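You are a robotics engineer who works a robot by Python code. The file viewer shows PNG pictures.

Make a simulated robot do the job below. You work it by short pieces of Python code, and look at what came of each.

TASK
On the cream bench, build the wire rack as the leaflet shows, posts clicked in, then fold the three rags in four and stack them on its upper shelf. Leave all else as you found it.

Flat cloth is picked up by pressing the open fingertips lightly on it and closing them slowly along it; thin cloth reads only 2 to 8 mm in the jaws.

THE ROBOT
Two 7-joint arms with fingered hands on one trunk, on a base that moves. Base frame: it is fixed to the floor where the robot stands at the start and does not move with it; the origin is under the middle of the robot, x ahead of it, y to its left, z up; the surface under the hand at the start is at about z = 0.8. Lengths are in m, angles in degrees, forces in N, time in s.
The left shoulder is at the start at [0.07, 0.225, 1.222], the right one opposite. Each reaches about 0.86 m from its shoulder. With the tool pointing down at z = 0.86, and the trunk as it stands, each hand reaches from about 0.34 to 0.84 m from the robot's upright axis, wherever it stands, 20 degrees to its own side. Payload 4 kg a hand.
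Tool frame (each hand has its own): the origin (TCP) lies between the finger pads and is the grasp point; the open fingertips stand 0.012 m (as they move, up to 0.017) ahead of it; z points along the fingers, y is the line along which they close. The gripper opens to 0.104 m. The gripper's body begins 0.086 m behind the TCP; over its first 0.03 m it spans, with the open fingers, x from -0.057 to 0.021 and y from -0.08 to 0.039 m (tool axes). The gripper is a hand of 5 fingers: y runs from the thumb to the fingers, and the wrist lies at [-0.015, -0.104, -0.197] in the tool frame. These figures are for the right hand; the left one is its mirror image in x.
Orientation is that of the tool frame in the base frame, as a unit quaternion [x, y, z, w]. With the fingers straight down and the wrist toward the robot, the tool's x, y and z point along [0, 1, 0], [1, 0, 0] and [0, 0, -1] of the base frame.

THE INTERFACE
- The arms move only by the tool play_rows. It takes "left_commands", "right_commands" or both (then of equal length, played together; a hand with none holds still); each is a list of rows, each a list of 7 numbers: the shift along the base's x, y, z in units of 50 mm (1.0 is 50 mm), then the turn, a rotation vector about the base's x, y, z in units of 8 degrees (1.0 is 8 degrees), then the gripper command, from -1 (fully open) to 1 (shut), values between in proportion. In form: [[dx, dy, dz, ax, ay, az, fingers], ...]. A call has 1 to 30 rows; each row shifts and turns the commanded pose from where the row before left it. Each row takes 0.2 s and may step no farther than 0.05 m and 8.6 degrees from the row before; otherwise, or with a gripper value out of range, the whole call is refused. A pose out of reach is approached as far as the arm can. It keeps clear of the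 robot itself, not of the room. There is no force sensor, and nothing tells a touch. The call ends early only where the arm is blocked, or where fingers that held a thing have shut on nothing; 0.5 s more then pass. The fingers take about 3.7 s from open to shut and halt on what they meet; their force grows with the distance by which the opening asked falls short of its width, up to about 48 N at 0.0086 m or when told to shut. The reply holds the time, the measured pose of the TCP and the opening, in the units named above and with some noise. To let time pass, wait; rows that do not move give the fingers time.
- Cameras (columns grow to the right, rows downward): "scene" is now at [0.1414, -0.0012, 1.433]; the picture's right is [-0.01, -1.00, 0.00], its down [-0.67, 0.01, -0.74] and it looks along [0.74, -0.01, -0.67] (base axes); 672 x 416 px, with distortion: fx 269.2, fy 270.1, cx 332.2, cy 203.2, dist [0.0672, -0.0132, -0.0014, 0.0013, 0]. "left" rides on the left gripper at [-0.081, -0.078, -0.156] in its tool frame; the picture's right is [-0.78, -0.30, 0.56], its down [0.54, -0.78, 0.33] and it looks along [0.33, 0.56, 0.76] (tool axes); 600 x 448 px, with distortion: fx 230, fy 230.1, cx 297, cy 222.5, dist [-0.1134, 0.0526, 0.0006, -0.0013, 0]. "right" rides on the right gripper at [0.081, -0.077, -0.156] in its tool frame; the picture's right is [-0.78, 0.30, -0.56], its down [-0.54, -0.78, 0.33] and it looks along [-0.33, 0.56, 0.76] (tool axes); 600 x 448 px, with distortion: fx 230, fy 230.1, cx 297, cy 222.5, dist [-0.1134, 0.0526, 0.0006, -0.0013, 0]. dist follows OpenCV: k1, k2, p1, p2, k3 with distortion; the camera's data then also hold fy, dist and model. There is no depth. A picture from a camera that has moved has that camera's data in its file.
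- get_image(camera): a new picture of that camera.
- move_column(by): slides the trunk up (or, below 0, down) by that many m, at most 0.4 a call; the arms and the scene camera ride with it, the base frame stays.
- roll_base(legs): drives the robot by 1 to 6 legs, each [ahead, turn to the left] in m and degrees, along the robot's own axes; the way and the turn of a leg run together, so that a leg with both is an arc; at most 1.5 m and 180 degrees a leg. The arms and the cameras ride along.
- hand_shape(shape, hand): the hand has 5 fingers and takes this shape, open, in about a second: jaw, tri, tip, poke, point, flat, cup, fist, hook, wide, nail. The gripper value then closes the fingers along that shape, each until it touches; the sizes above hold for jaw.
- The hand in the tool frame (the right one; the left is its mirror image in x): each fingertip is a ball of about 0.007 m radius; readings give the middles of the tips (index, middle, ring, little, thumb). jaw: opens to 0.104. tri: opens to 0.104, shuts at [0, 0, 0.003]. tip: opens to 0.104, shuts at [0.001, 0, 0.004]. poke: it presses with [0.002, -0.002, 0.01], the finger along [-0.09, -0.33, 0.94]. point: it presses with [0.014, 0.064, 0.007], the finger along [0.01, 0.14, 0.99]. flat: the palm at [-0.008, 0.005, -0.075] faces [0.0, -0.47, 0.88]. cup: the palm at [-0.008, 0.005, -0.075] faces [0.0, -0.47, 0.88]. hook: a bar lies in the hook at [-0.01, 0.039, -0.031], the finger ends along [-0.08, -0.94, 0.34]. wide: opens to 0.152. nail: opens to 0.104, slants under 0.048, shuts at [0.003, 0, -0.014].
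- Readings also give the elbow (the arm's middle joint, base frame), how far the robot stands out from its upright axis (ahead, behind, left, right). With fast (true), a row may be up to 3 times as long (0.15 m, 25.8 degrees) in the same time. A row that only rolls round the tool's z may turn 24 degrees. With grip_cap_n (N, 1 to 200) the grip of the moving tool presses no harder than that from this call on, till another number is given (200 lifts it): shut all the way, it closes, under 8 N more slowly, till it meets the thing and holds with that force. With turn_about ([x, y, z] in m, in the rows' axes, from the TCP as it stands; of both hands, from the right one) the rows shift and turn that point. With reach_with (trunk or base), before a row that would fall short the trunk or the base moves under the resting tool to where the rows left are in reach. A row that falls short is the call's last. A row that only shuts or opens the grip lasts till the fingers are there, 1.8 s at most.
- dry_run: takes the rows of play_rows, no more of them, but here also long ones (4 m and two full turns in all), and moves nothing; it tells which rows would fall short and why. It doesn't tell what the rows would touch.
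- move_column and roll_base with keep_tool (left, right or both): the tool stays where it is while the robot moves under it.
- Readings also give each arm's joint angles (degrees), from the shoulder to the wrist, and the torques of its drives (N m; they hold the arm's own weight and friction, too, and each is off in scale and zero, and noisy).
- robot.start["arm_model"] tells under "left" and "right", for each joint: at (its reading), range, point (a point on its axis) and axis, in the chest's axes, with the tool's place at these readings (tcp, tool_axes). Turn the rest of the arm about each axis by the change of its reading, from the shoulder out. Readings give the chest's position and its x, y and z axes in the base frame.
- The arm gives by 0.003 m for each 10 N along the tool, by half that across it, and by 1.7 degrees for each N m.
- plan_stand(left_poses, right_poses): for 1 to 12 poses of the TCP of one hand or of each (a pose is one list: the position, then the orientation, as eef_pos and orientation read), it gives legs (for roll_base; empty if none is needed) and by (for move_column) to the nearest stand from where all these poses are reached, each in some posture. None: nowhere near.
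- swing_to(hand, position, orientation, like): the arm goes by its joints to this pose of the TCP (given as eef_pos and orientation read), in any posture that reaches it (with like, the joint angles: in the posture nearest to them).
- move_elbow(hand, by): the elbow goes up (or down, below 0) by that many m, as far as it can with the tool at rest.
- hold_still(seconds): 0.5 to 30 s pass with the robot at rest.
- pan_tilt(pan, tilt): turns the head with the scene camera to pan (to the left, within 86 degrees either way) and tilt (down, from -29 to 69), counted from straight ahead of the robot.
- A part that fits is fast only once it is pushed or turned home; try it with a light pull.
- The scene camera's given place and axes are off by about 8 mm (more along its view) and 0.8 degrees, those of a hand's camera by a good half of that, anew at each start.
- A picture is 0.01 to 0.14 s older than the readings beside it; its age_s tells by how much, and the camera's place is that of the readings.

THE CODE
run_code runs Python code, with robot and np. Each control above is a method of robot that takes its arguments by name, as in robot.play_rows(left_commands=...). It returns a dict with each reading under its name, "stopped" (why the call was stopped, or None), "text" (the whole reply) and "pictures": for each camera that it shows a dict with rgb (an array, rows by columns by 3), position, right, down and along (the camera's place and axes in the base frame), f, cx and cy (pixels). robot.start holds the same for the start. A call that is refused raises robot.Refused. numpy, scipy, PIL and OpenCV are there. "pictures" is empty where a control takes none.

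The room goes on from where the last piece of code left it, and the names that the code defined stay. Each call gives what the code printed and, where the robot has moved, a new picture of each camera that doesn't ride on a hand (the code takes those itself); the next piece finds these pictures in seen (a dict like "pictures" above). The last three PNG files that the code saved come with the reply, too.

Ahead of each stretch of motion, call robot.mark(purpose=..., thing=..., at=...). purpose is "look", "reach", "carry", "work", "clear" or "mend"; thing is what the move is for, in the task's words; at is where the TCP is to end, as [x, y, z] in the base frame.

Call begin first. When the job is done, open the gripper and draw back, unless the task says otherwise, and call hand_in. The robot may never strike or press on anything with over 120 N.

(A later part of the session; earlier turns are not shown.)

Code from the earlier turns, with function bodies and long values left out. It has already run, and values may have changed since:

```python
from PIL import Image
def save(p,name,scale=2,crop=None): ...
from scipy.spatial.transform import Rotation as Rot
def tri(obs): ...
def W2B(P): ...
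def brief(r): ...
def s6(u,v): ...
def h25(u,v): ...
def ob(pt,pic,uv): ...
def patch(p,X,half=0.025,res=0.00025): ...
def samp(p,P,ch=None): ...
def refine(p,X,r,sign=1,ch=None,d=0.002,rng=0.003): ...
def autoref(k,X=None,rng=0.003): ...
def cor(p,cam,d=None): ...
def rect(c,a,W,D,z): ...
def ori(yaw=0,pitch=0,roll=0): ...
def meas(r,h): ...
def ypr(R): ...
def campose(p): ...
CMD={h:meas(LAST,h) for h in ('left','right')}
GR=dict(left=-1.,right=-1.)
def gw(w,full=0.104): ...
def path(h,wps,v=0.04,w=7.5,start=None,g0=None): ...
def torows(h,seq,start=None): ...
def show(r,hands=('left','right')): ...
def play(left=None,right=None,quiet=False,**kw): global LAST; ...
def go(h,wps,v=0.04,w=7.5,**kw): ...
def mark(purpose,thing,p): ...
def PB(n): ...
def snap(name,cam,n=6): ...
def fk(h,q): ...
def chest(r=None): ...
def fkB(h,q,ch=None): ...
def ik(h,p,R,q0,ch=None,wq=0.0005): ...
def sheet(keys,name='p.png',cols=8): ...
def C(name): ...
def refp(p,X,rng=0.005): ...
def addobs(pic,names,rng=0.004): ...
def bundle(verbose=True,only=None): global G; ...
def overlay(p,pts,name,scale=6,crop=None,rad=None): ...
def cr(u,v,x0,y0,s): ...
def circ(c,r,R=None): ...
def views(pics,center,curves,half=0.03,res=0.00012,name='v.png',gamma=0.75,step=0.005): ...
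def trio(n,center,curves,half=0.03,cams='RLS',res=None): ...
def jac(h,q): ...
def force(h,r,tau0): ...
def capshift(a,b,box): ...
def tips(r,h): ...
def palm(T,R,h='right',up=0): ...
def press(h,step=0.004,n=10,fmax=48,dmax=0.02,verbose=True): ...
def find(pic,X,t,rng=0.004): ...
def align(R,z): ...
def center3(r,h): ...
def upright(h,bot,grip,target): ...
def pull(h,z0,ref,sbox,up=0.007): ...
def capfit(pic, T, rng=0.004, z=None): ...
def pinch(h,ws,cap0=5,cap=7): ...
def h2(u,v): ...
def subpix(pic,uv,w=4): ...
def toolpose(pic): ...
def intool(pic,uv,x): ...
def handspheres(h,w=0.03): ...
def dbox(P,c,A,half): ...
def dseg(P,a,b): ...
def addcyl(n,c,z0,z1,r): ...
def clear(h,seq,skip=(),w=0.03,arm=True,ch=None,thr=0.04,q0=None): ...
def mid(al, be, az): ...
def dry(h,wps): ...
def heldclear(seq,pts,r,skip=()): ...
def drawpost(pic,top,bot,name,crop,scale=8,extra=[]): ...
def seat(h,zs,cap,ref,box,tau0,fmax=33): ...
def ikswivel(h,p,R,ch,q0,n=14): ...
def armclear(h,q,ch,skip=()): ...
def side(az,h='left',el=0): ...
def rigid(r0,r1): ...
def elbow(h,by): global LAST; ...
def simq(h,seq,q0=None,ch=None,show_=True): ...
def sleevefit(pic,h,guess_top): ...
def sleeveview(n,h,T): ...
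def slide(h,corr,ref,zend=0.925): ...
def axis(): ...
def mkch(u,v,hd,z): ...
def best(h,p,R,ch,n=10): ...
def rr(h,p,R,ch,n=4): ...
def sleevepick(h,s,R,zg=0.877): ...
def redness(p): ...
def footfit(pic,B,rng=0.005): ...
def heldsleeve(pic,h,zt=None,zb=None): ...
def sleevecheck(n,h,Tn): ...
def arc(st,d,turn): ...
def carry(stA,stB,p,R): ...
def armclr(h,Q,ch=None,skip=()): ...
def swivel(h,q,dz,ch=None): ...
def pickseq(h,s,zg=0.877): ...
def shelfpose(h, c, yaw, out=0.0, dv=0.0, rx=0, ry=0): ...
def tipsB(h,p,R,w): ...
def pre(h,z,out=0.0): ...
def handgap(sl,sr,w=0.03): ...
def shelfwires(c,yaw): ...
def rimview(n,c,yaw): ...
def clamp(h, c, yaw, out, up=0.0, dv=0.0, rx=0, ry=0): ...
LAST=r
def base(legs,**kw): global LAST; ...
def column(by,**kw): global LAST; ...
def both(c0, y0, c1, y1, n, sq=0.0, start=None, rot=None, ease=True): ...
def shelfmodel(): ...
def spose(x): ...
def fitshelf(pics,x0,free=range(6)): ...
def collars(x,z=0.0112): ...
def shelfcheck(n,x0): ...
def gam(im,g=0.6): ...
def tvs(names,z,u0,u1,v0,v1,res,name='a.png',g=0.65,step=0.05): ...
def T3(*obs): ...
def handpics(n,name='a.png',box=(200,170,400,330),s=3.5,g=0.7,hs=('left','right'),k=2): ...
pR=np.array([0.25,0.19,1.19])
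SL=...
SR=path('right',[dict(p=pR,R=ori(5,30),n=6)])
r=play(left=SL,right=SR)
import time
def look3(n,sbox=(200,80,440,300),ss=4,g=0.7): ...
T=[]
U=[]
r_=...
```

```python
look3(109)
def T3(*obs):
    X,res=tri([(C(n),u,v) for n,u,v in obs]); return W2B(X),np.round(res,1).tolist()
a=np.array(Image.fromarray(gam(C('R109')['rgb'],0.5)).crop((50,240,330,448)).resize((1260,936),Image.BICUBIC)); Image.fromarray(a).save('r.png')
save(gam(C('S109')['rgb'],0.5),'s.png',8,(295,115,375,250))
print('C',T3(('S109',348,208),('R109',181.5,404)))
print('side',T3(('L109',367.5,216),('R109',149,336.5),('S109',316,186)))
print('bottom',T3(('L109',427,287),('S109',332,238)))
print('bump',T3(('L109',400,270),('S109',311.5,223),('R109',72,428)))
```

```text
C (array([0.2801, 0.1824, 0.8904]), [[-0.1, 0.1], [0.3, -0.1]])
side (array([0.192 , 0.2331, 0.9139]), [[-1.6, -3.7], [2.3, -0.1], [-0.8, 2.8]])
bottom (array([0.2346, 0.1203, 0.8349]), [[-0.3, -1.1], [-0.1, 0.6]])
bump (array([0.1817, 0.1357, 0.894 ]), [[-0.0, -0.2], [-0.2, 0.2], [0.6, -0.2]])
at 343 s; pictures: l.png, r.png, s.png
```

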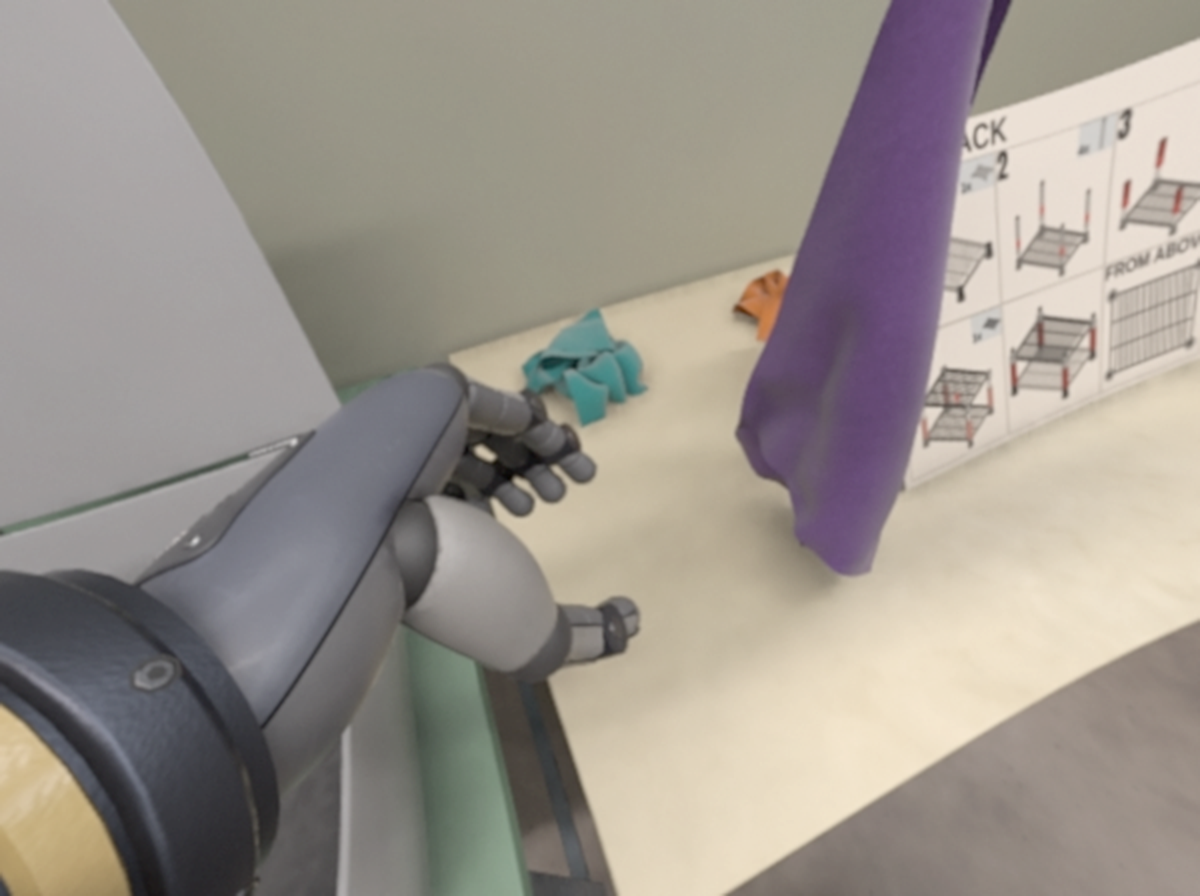

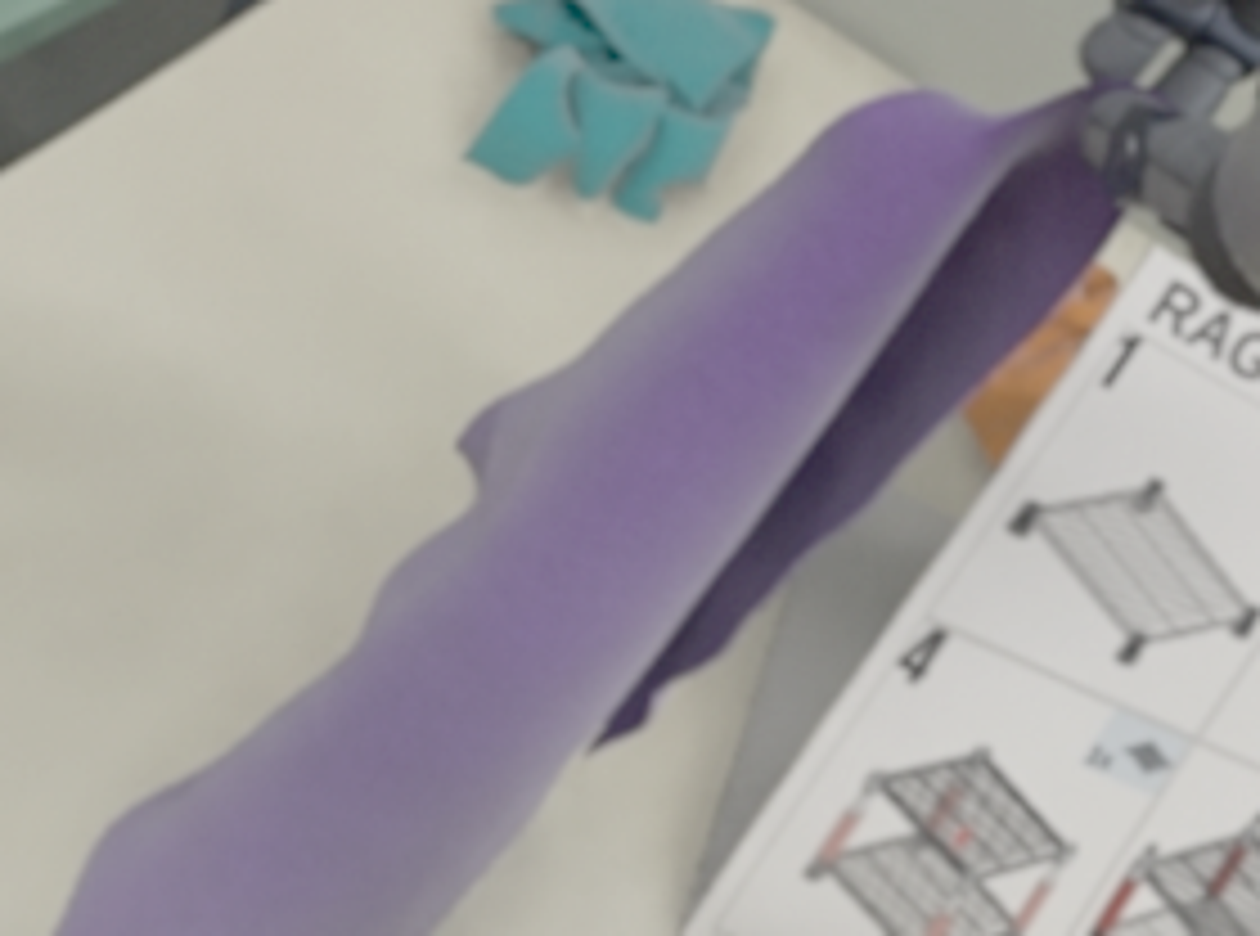

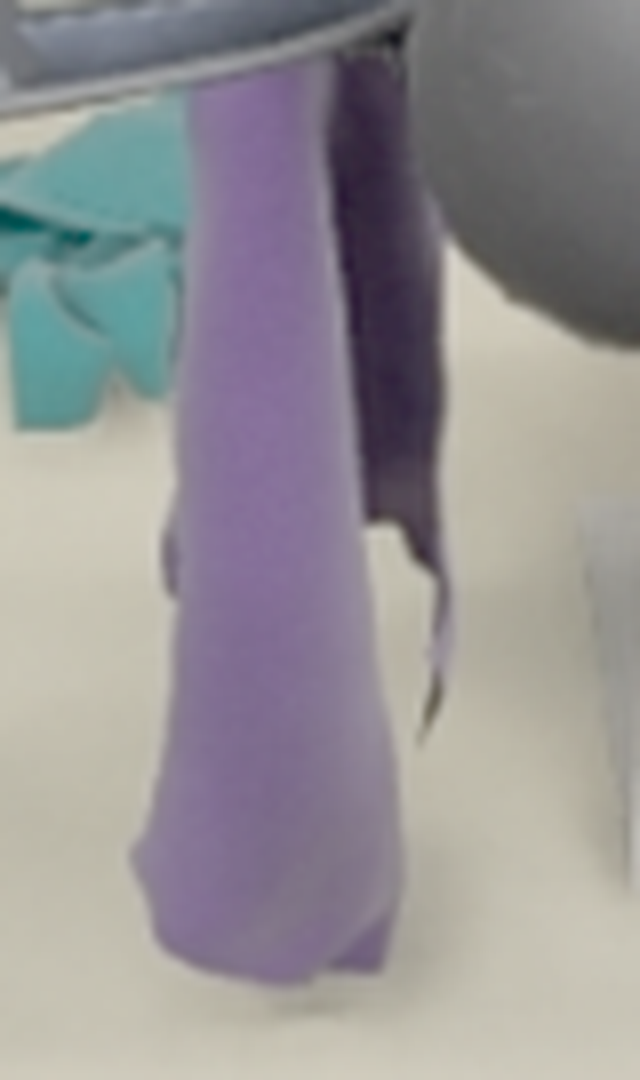

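```python
SR=path('right',[dict(p=[0.25,0.19,1.215],R=ori(80,25),n=11)])
Q=simq('right',SR); armclr('right',Q)
r=play(right=SR); time.sleep(3)
look3(110)
```

```text
q end [ 63.  27. -40.  93.  96. -71. -30.] max step 11.0 min margin 20.0 joint 4 err 0.0 elbow [ 0.6  -0.02  1.18]
arm clearance {}
t 346.2 stopped None
  right p [0.2501 0.1899 1.2156] err mm [ 0.1 -0.1  0.6] ypr [80.1 25.3 -0.2] w 0.0038 q [65.1, 29.6, -44.1, 93.2, 98.7, -67.5, -30.8]
at 350 s; pictures: scene, s.png, l.png, r.png
```

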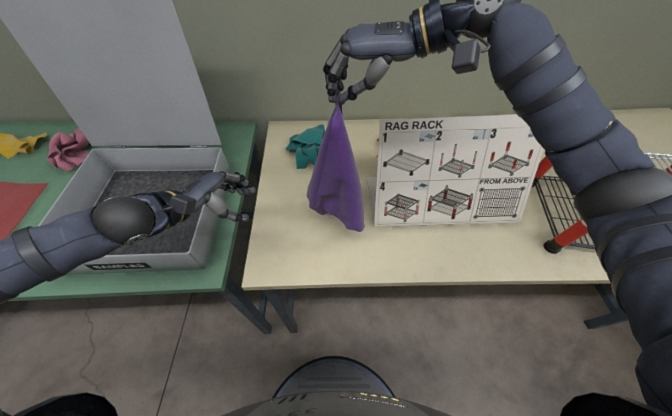

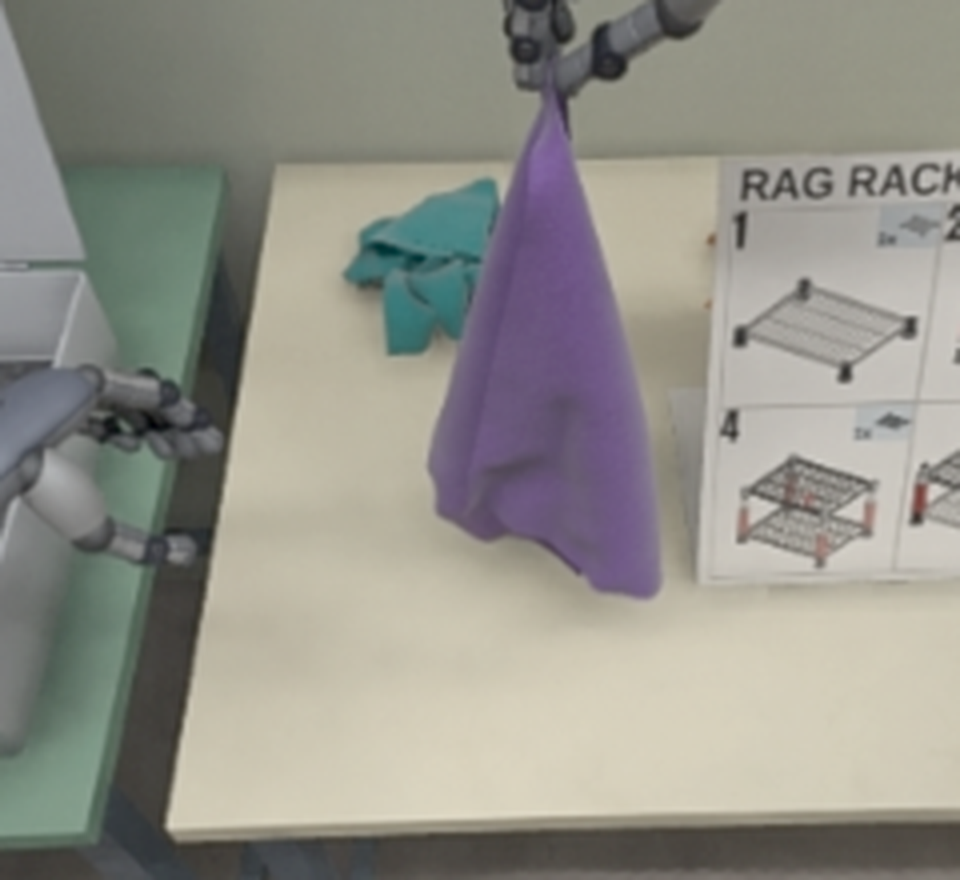

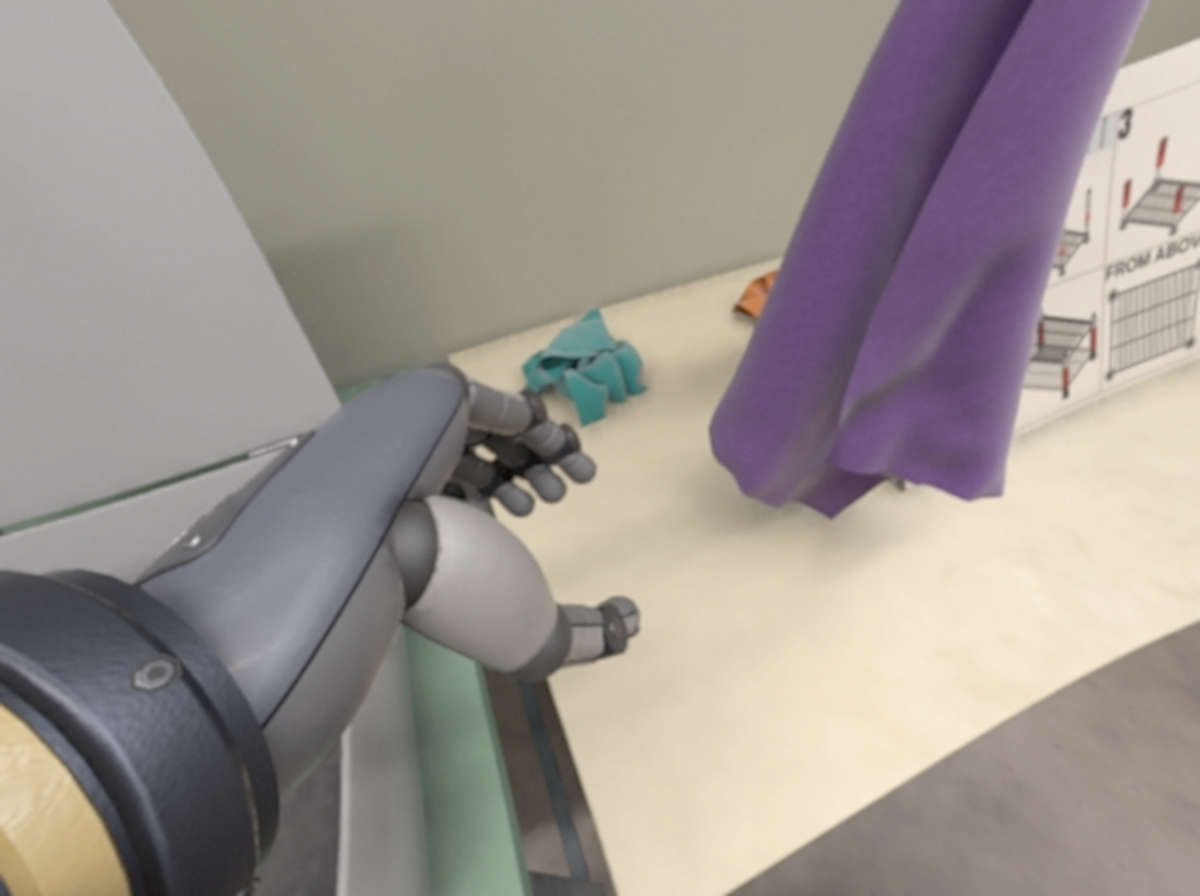

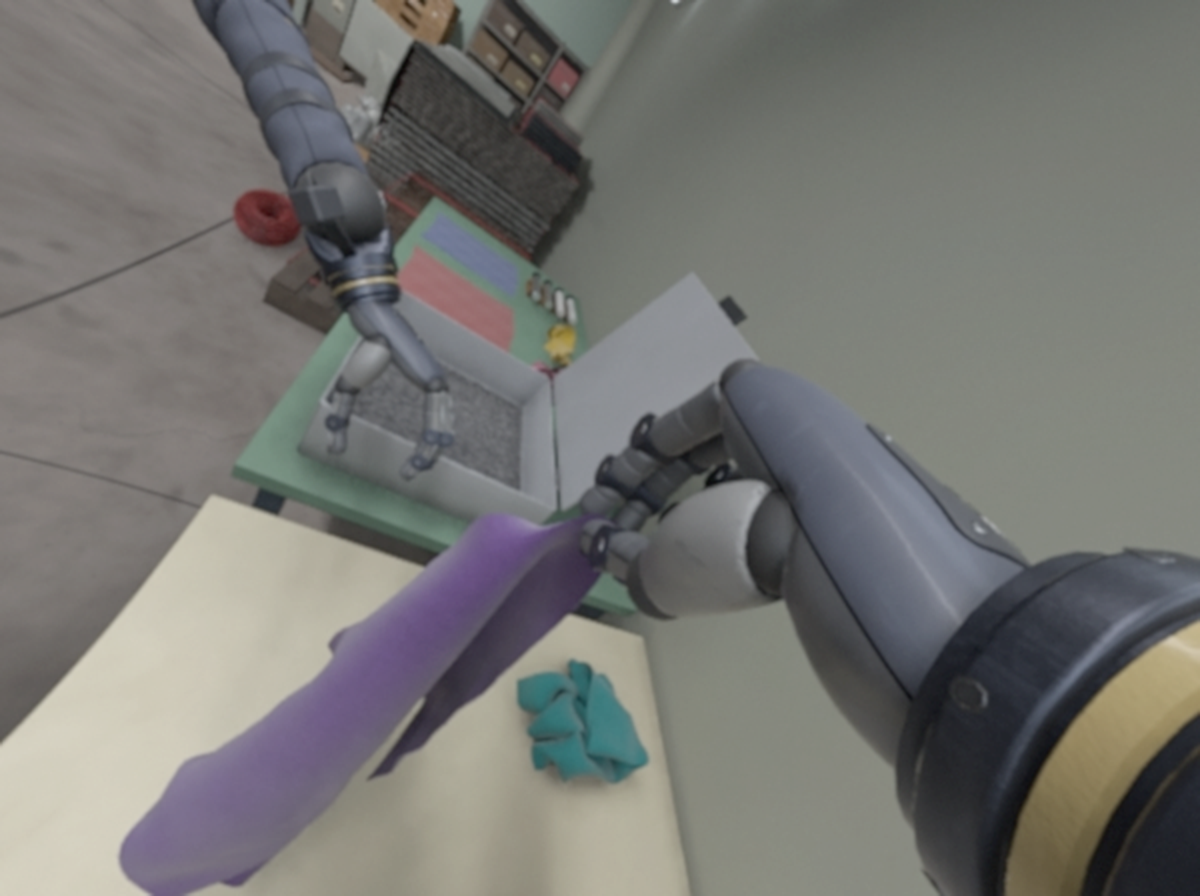

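```python
snap('L111','left',10); snap('S111','scene',10)
def enh(n,box,s,g=0.6,rad=2.0,amt=120):
    from PIL import ImageFilter
    im=Image.fromarray(gam(C(n)['rgb'],g)).crop(box).resize((int((box[2]-box[0])*s),int((box[3]-box[1])*s)),Image.BICUBIC)
    return np.array(im.filter(ImageFilter.UnsharpMask(radius=rad*s,percent=amt,threshold=0)))
Image.fromarray(enh('L111',(345,60,545,275),4.6)).save('l.png'); Image.fromarray(enh('S111',(300,100,372,240),7)).save('s.png')
```

```text
at 350 s; pictures: l.png, s.png
```

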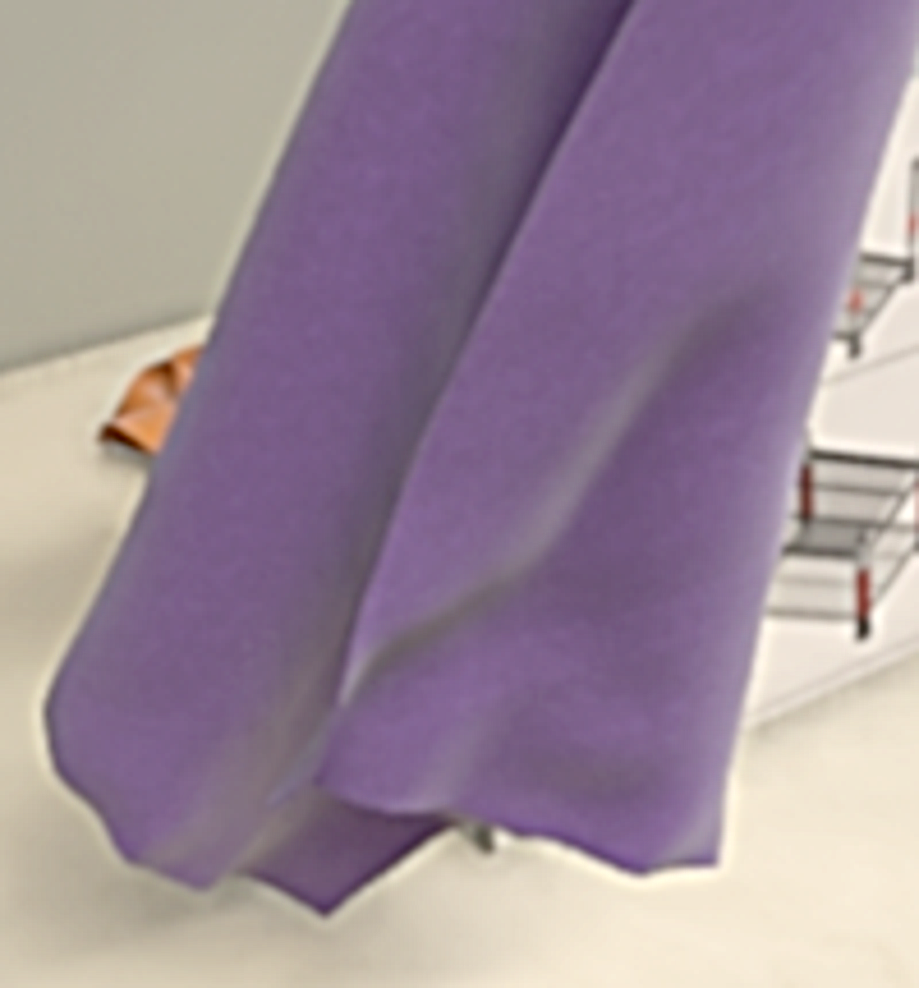

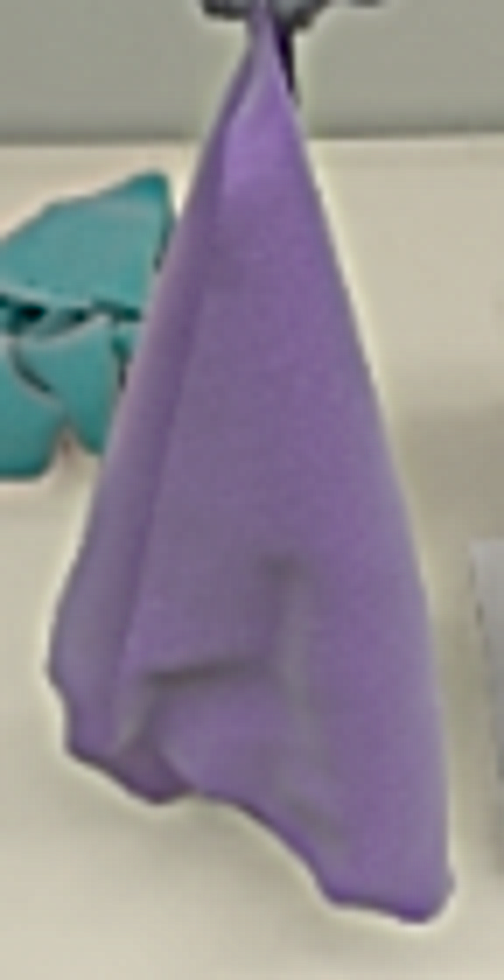

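```python
zl=lambda x,y:('L111',345+x/4.6-0.4,60+y/4.6-0.4); zs=lambda x,y:('S111',300+x/7-0.43,100+y/7-0.43)
def epi(o1,n2,poly):
    # point o1=(name,u,v); poly: pixel polyline in picture n2; best match
    best=None; poly=np.array(poly,float)
    for a,b in zip(poly[:-1],poly[1:]):
        for t in np.linspace(0,1,20):
            X,res=T3(o1,(n2,*(a+(b-a)*t))); e=np.abs(res).sum()
            if best is None or e<best[0]: best=(e,X)
    return best[1],round(best[0],1)
print('B',T3(zl(268,803),zs(112,757)))
hemS=[zs(*p)[1:] for p in [(215,200),(185,350),(160,480),(135,600),(118,690),(112,757)]]
for p in [(630,5),(520,220),(430,430),(370,580),(342,700)]: print('hem',p,epi(zl(*p),'S111',hemS))
lowS=[zs(*p)[1:] for p in [(112,757),(150,720),(160,745),(195,790),(240,800),(300,850),(335,900),(430,920)]]
for p in [(320,770),(400,812),(450,818),(560,842),(645,875)]: print('low',p,epi(zl(*p),'S111',lowS))
ridS=[zs(*p)[1:] for p in [(50,660),(65,700),(68,745),(110,775),(160,802),(195,792)]]
for p in [(48,730),(125,858),(208,888),(245,872)]: print('ridge',p,epi(zl(*p),'S111',ridS))
print(W2B(C('L111')['position']))
```

```text
B (array([0.1948, 0.1578, 0.9335]), [[0.3, 0.7], [0.0, -0.4]])
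hem (630, 5) (array([0.2222, 0.1557, 1.114 ]), np.float64(1.0))
hem (520, 220) (array([0.2178, 0.1585, 1.0823]), np.float64(0.7))
hem (430, 430) (array([0.2101, 0.157 , 1.0417]), np.float64(0.8))
hem (370, 580) (array([0.2041, 0.156 , 1.0065]), np.float64(0.1))
hem (342, 700) (array([0.1989, 0.1497, 0.9773]), np.float64(0.3))
low (320, 770) (array([0.2121, 0.1588, 0.9382]), np.float64(0.1))
low (400, 812) (array([0.2356, 0.1464, 0.9209]), np.float64(0.0))
low (450, 818) (array([0.2474, 0.1387, 0.9197]), np.float64(0.1))
low (560, 842) (array([0.2644, 0.117 , 0.922 ]), np.float64(0.0))
low (645, 875) (array([0.3072, 0.1095, 0.8918]), np.float64(0.8))
ridge (48, 730) (array([0.1685, 0.2219, 0.9148]), np.float64(7.1))
ridge (125, 858) (array([0.1789, 0.1932, 0.883 ]), np.float64(0.1))
ridge (208, 888) (array([0.2099, 0.1844, 0.8592]), np.float64(0.4))
ridge (245, 872) (array([0.2126, 0.1735, 0.8776]), np.float64(0.0))
[0.0216 0.0201 1.1554]
at 350 s; pictures: none, as the robot has not moved
```

```python
RG=ori(12,0,-65); PG=np.array([0.209,0.146,0.957]); zt=RG.apply([0,0,1]); print(zt,RG.apply([0,1,0]))
SL=path('left',[dict(p=PG-np.array([0.05,0.012,-0.008]),R=RG,g=gw(0.034),n=6)])
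Q=simq('left',SL); armclr('left',Q); clear('left',SL,arm=False); print(np.round(Q))
```

```text
[ 0.8865  0.1884 -0.4226] [-0.2079  0.9781 -0.    ]
q end [  5.  42. -36. 114.  20. -21.  91.] max step 6.0 min margin 23.0 joint 4 err 0.0 elbow [-0.21 -0.24  1.05]
arm clearance {}
clearance (m,row,sphere of 84): {} q end 
[[ 25.  71. -51. 123.  34. -26.  71.]
 [ 22.  67. -49. 121.  32. -25.  76.]
 [ 18.  63. -46. 120.  29. -24.  80.]
 [ 14.  58. -43. 119.  26. -24.  84.]
 [ 11.  53. -40. 118.  24. -23.  87.]
 [  8.  47. -38. 116.  22. -22.  89.]
 [  5.  42. -36. 114.  20. -21.  91.]]
at 350 s; pictures: none, as the robot has not moved
```

```python
mark('mend','purple rag',PG)
r=play(left=SL); time.sleep(2)
snap('L112','left',4); snap('S112','scene',4)
Image.fromarray(enh('L112',(250,120,480,340),4.5)).save('l.png'); Image.fromarray(enh('S112',(250,140,372,250),8)).save('s.png')
```

```text
t 351.7 stopped None
  left p [0.1614 0.132  0.966 ] err mm [ 2.4 -2.   1. ] ypr [ 11.8   0.1 -65. ] w 0.0331 q [5.4, 42.2, -37.8, 114.2, 17.4, -20.5, 94.0]
at 352 s; pictures: scene, l.png, s.png
```

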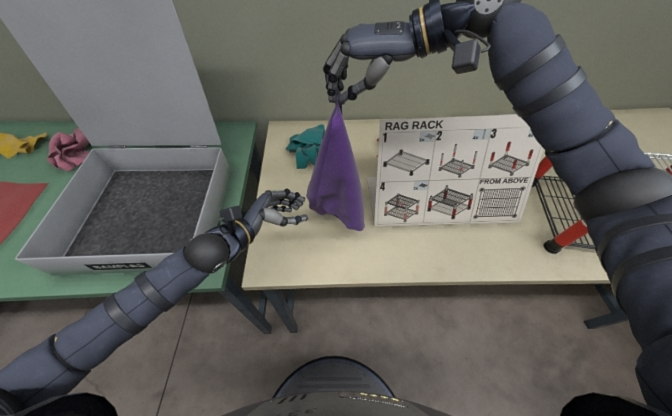

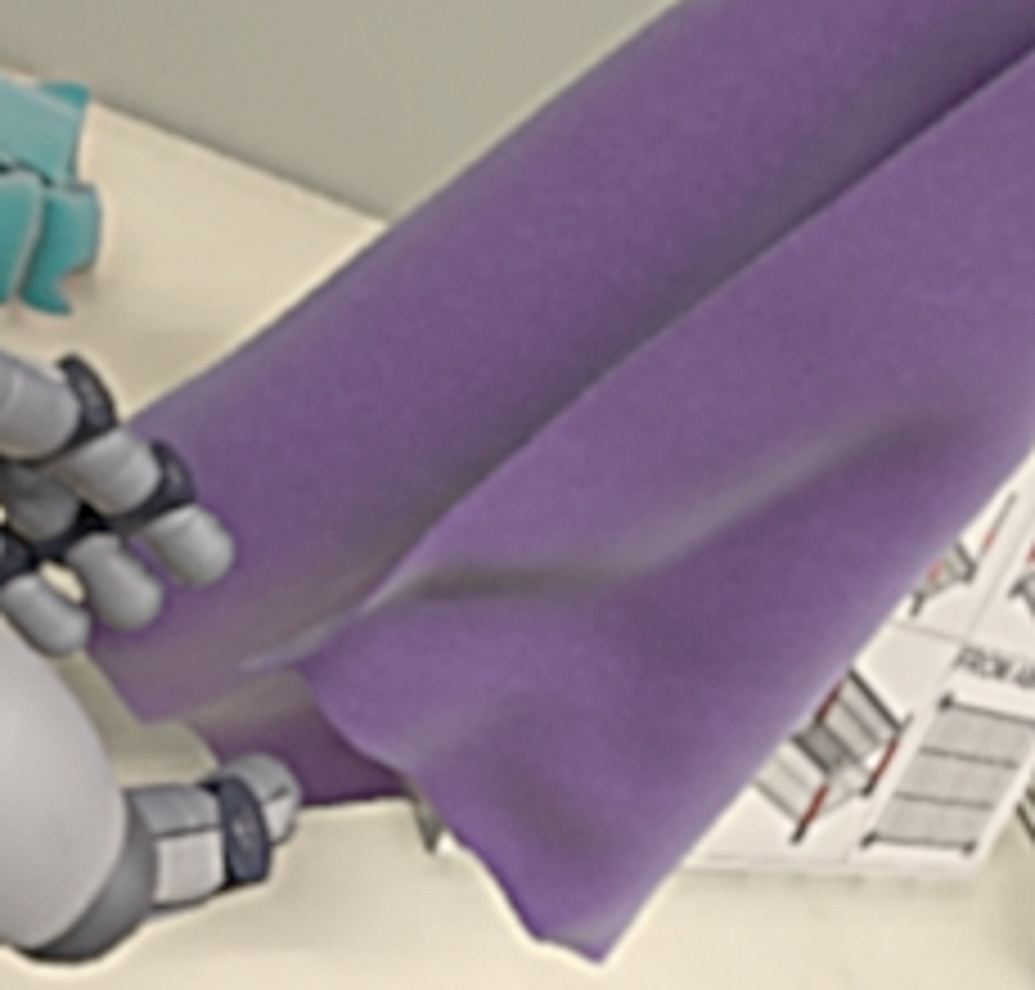

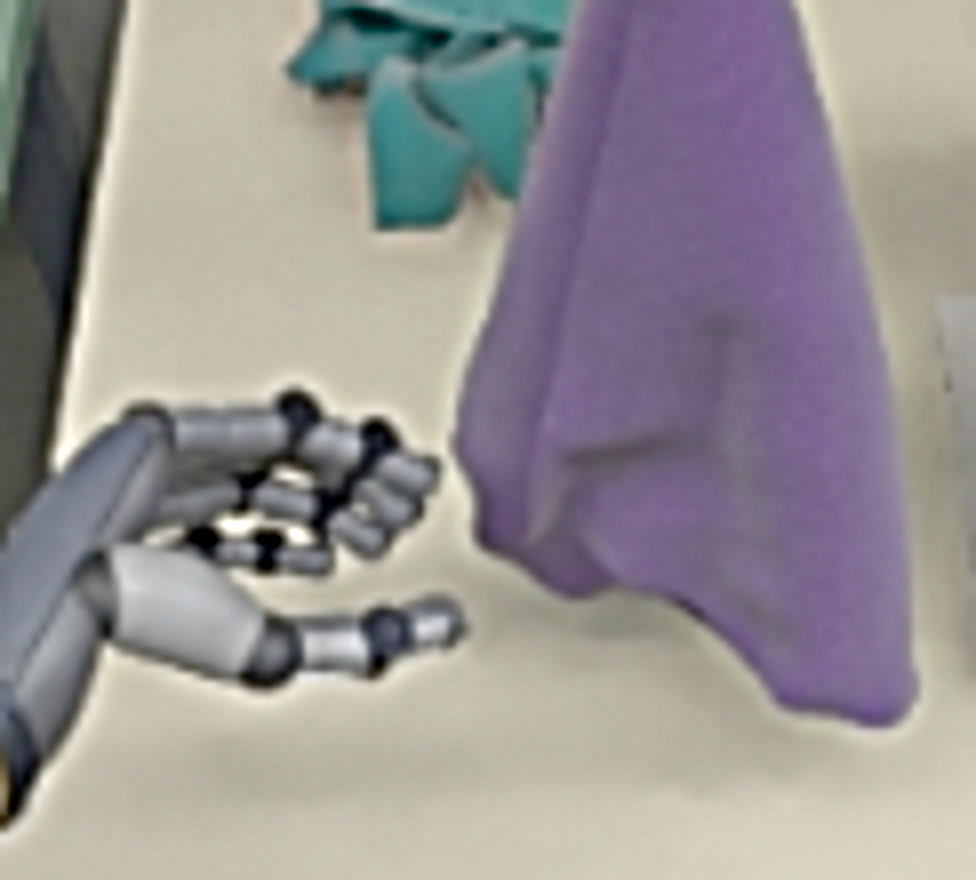

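```python
CMD['left']=(CMD['left'][0]+[0.002,-0.002,0.0006],CMD['left'][1])
PG=np.array([0.2085,0.1475,0.955])
r=go('left',[dict(p=PG-np.array([0.022,0.001,-0.003]),n=1),dict(p=PG,n=2)],quiet=True)
i1=enh(snap('L113','left',2) and 'L113',(230,180,400,330),4.2)
r=go('left',[dict(g=gw(0.016),gnow=True),dict(g=1,gnow=True)],grip_cap_n=20); print(tips(r,'left'))
i2=enh(snap('L114','left',2) and 'L114',(230,180,400,330),4.2); Image.fromarray(np.hstack([i1,i2])).save('l.png')
snap('S114','scene',3); Image.fromarray(enh('S114',(250,140,372,250),7)).save('s.png')
```

```text
t 357.1 stopped None
  left p [0.2079 0.1472 0.9545] err mm [-0.6 -0.3 -0.5] ypr [ 11.8   0.1 -64.9] w 0.0049 q [8.5, 32.9, -40.1, 109.4, 14.2, -23.9, 91.5]
[[-5.9, 8.5, 2.2], [9.8, 0.2, 3.2], [-2.4, -4.2, 0.0]]
at 358 s; pictures: scene, l.png, s.png
```

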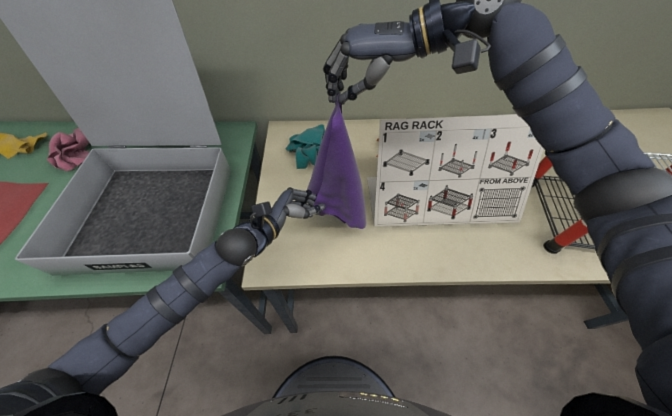

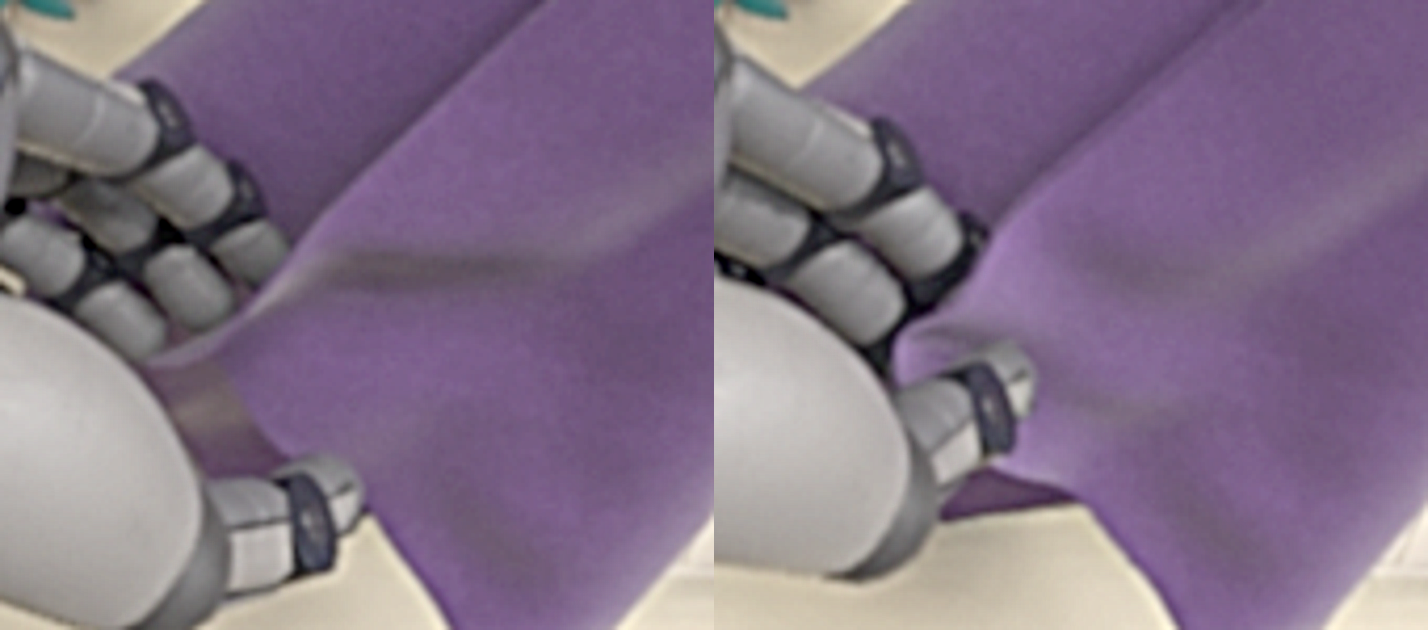

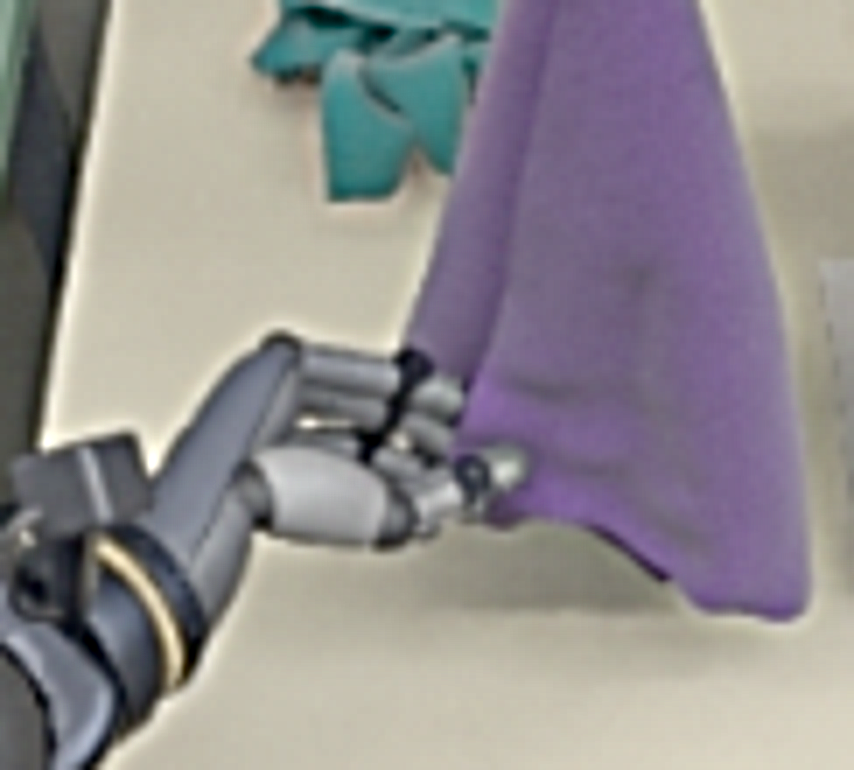

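```python
def slerp(R0,R1,t): return Rot.from_rotvec((R1*R0.inv()).as_rotvec()*t)*R0
def level(pL1,RL1,pR1,RR1,n,dmid=-0.012):
    (pL0,RL0),(pR0,RR0)=CMD['left'],CMD['right']; m0,m1=(pL0+pR0)/2,(np.array(pL1)+pR1)/2; d0,d1=pR0-pL0,np.array(pR1)-pL1
    l0,l1=np.linalg.norm(d0),np.linalg.norm(d1); ax=np.cross(d0,d1); an=np.arctan2(np.linalg.norm(ax),d0@d1); ax/=np.linalg.norm(ax); S={'left':[],'right':[]}
    for i in range(1,n+1):
        t=i/n; d=Rot.from_rotvec(ax*an*t).apply(d0/l0)*(l0+(l1-l0)*t+dmid*np.sin(np.pi*t)); m=m0+(m1-m0)*t
        S['left'].append((m-d/2,slerp(RL0,RL1,t),GR['left'])); S['right'].append((m+d/2,slerp(RR0,RR1,t),GR['right']))
    return S
def pair(wps,uL,uR,start=None,yaw=0,roll=0):
    return {h:path(h,[dict(p=[u,v,z],R=ori(sg*yaw,pt,sg*roll),n=n) for v,z,pt,n in wps],start=None if start is None else start[h][:2]) for h,u,sg in (('left',uL,-1),('right',uR,1))}
def simboth(S,q0=None,ch=None,skip=(),w=0.01):
    Q={}
    for h in S:
        Q[h]=simq(h,S[h],None if q0 is None else q0[h][-1],ch); armclr(h,Q[h],ch); clear(h,S[h],arm=False,w=w,skip=skip)
    if len(S)==2: print('gap',handgap(S['left'],S['right'],w).min(),len(S['left']),len(S['right']))
    return Q
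uL,uR=0.062,0.33
S1=level([uL,0.12,1.125],ori(-10,15,-8),[uR,0.12,1.125],ori(10,15,8),12)
Q1=simboth(S1)
for pt in (-10,5):
    S2=pair([(-0.04,1.105,pt,5),(-0.045,1.0,pt,3),(0.16,0.99,10,7)],uL,uR,{h:S1[h][-1] for h in S1},10,8); Q2=simboth(S2,Q1)
    print(np.round(Q2['left'][5]),np.round(Q2['right'][5]))
```

```text
q end [ 45.  61. -44. 139.  40. -74.  61.] max step 6.0 min margin 5.0 joint 4 err 0.0 elbow [-0.28 -0.14  1.19]
arm clearance {}
clearance (m,row,sphere of 84): {} q end 
q end [ 49.  41. -49. 136.  32. -86.  60.] max step 8.0 min margin 8.0 joint 4 err 0.0 elbow [ 0.66 -0.1   1.14]
arm clearance {}
clearance (m,row,sphere of 84): {} q end 
gap 0.143 12 12
q end [ 11.  30. -17. 122.  24. -74.  26.] max step 11.0 min margin 0.0 joint 4 err 0.0317 elbow [-0.15 -0.2   1.02]
arm clearance {}
clearance (m,row,sphere of 84): {} q end 
q end [ 63.  46. -86. 119.  24. -60.  77.] max step 17.0 min margin 0.0 joint 4 err 0.019 elbow [ 0.68 -0.08  1.19]
arm clearance {}
clearance (m,row,sphere of 84): {} q end 
gap 0.117 15 15
[  38.   45.  -25.  144.   73. -115.   64.] [  55.   35.  -50.  144.   65. -114.   78.]
q end [  8.  12.  -5. 122.  19. -81.   7.] max step 15.0 min margin 0.0 joint 4 err 0.0608 elbow [-0.06 -0.22  0.98]
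arm clearance {}
clearance (m,row,sphere of 84): {} q end 
q end [ 111.   26. -146.  119.   13.  -44.  133.] max step 91.0 min margin 0.0 joint 3 err 0.0499 elbow [ 0.59 -0.01  1.4 ]
arm clearance {}
clearance (m,row,sphere of 84): {} q end 
gap 0.133 15 15
[  28.   40.  -12.  144.   70. -115.   51.] [ 152.   14. -147.  144.   74.  -26.  111.]
at 358 s; pictures: none, as the robot has not moved
```

```python
print(LAST['stands out'])
S1=level([uL,0.14,1.135],ori(-10,15,-8),[uR,0.14,1.135],ori(10,15,8),12)
Q1=simboth(S1)
mark('work','purple rag',[uR,0.14,1.135])
r=play(**S1); print([tips(r,h) for h in CMD]); time.sleep(2)
look3(115,(190,80,430,280),4.5)
```

```text
[0.61, 0.27, 0.47, 0.46]
q end [ 49.  59. -45. 136.  42. -74.  59.] max step 5.0 min margin 8.0 joint 4 err 0.0 elbow [-0.27 -0.13  1.19]
arm clearance {}
clearance (m,row,sphere of 84): {} q end 
q end [ 52.  41. -49. 132.  34. -85.  58.] max step 8.0 min margin 12.0 joint 4 err 0.0 elbow [ 0.66 -0.09  1.15]
arm clearance {}
clearance (m,row,sphere of 84): {} q end 
gap 0.143 12 12
t 361.0 stopped None
  left p [0.0613 0.1389 1.135 ] err mm [-0.7 -1.1  0. ] ypr [-10.5  15.2  -7.9] w 0.0 q [49.0, 60.2, -45.6, 135.8, 42.0, -72.8, 58.8]
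  right p [0.3299 0.1397 1.1361] err mm [-0.1 -0.3  1.1] ypr [ 9.9 15.2  8.1] w 0.0034 q [53.9, 42.1, -51.4, 132.3, 34.5, -83.9, 60.4]
[[[-4.5, 8.7, 2.7], [10.1, -1.7, 3.0], [-1.7, -2.7, 1.5]], [[6.4, 10.4, 4.0], [-11.6, 8.9, 3.5], [-0.1, -3.7, 1.2]]]
at 363 s; pictures: scene, s.png, l.png, r.png
```

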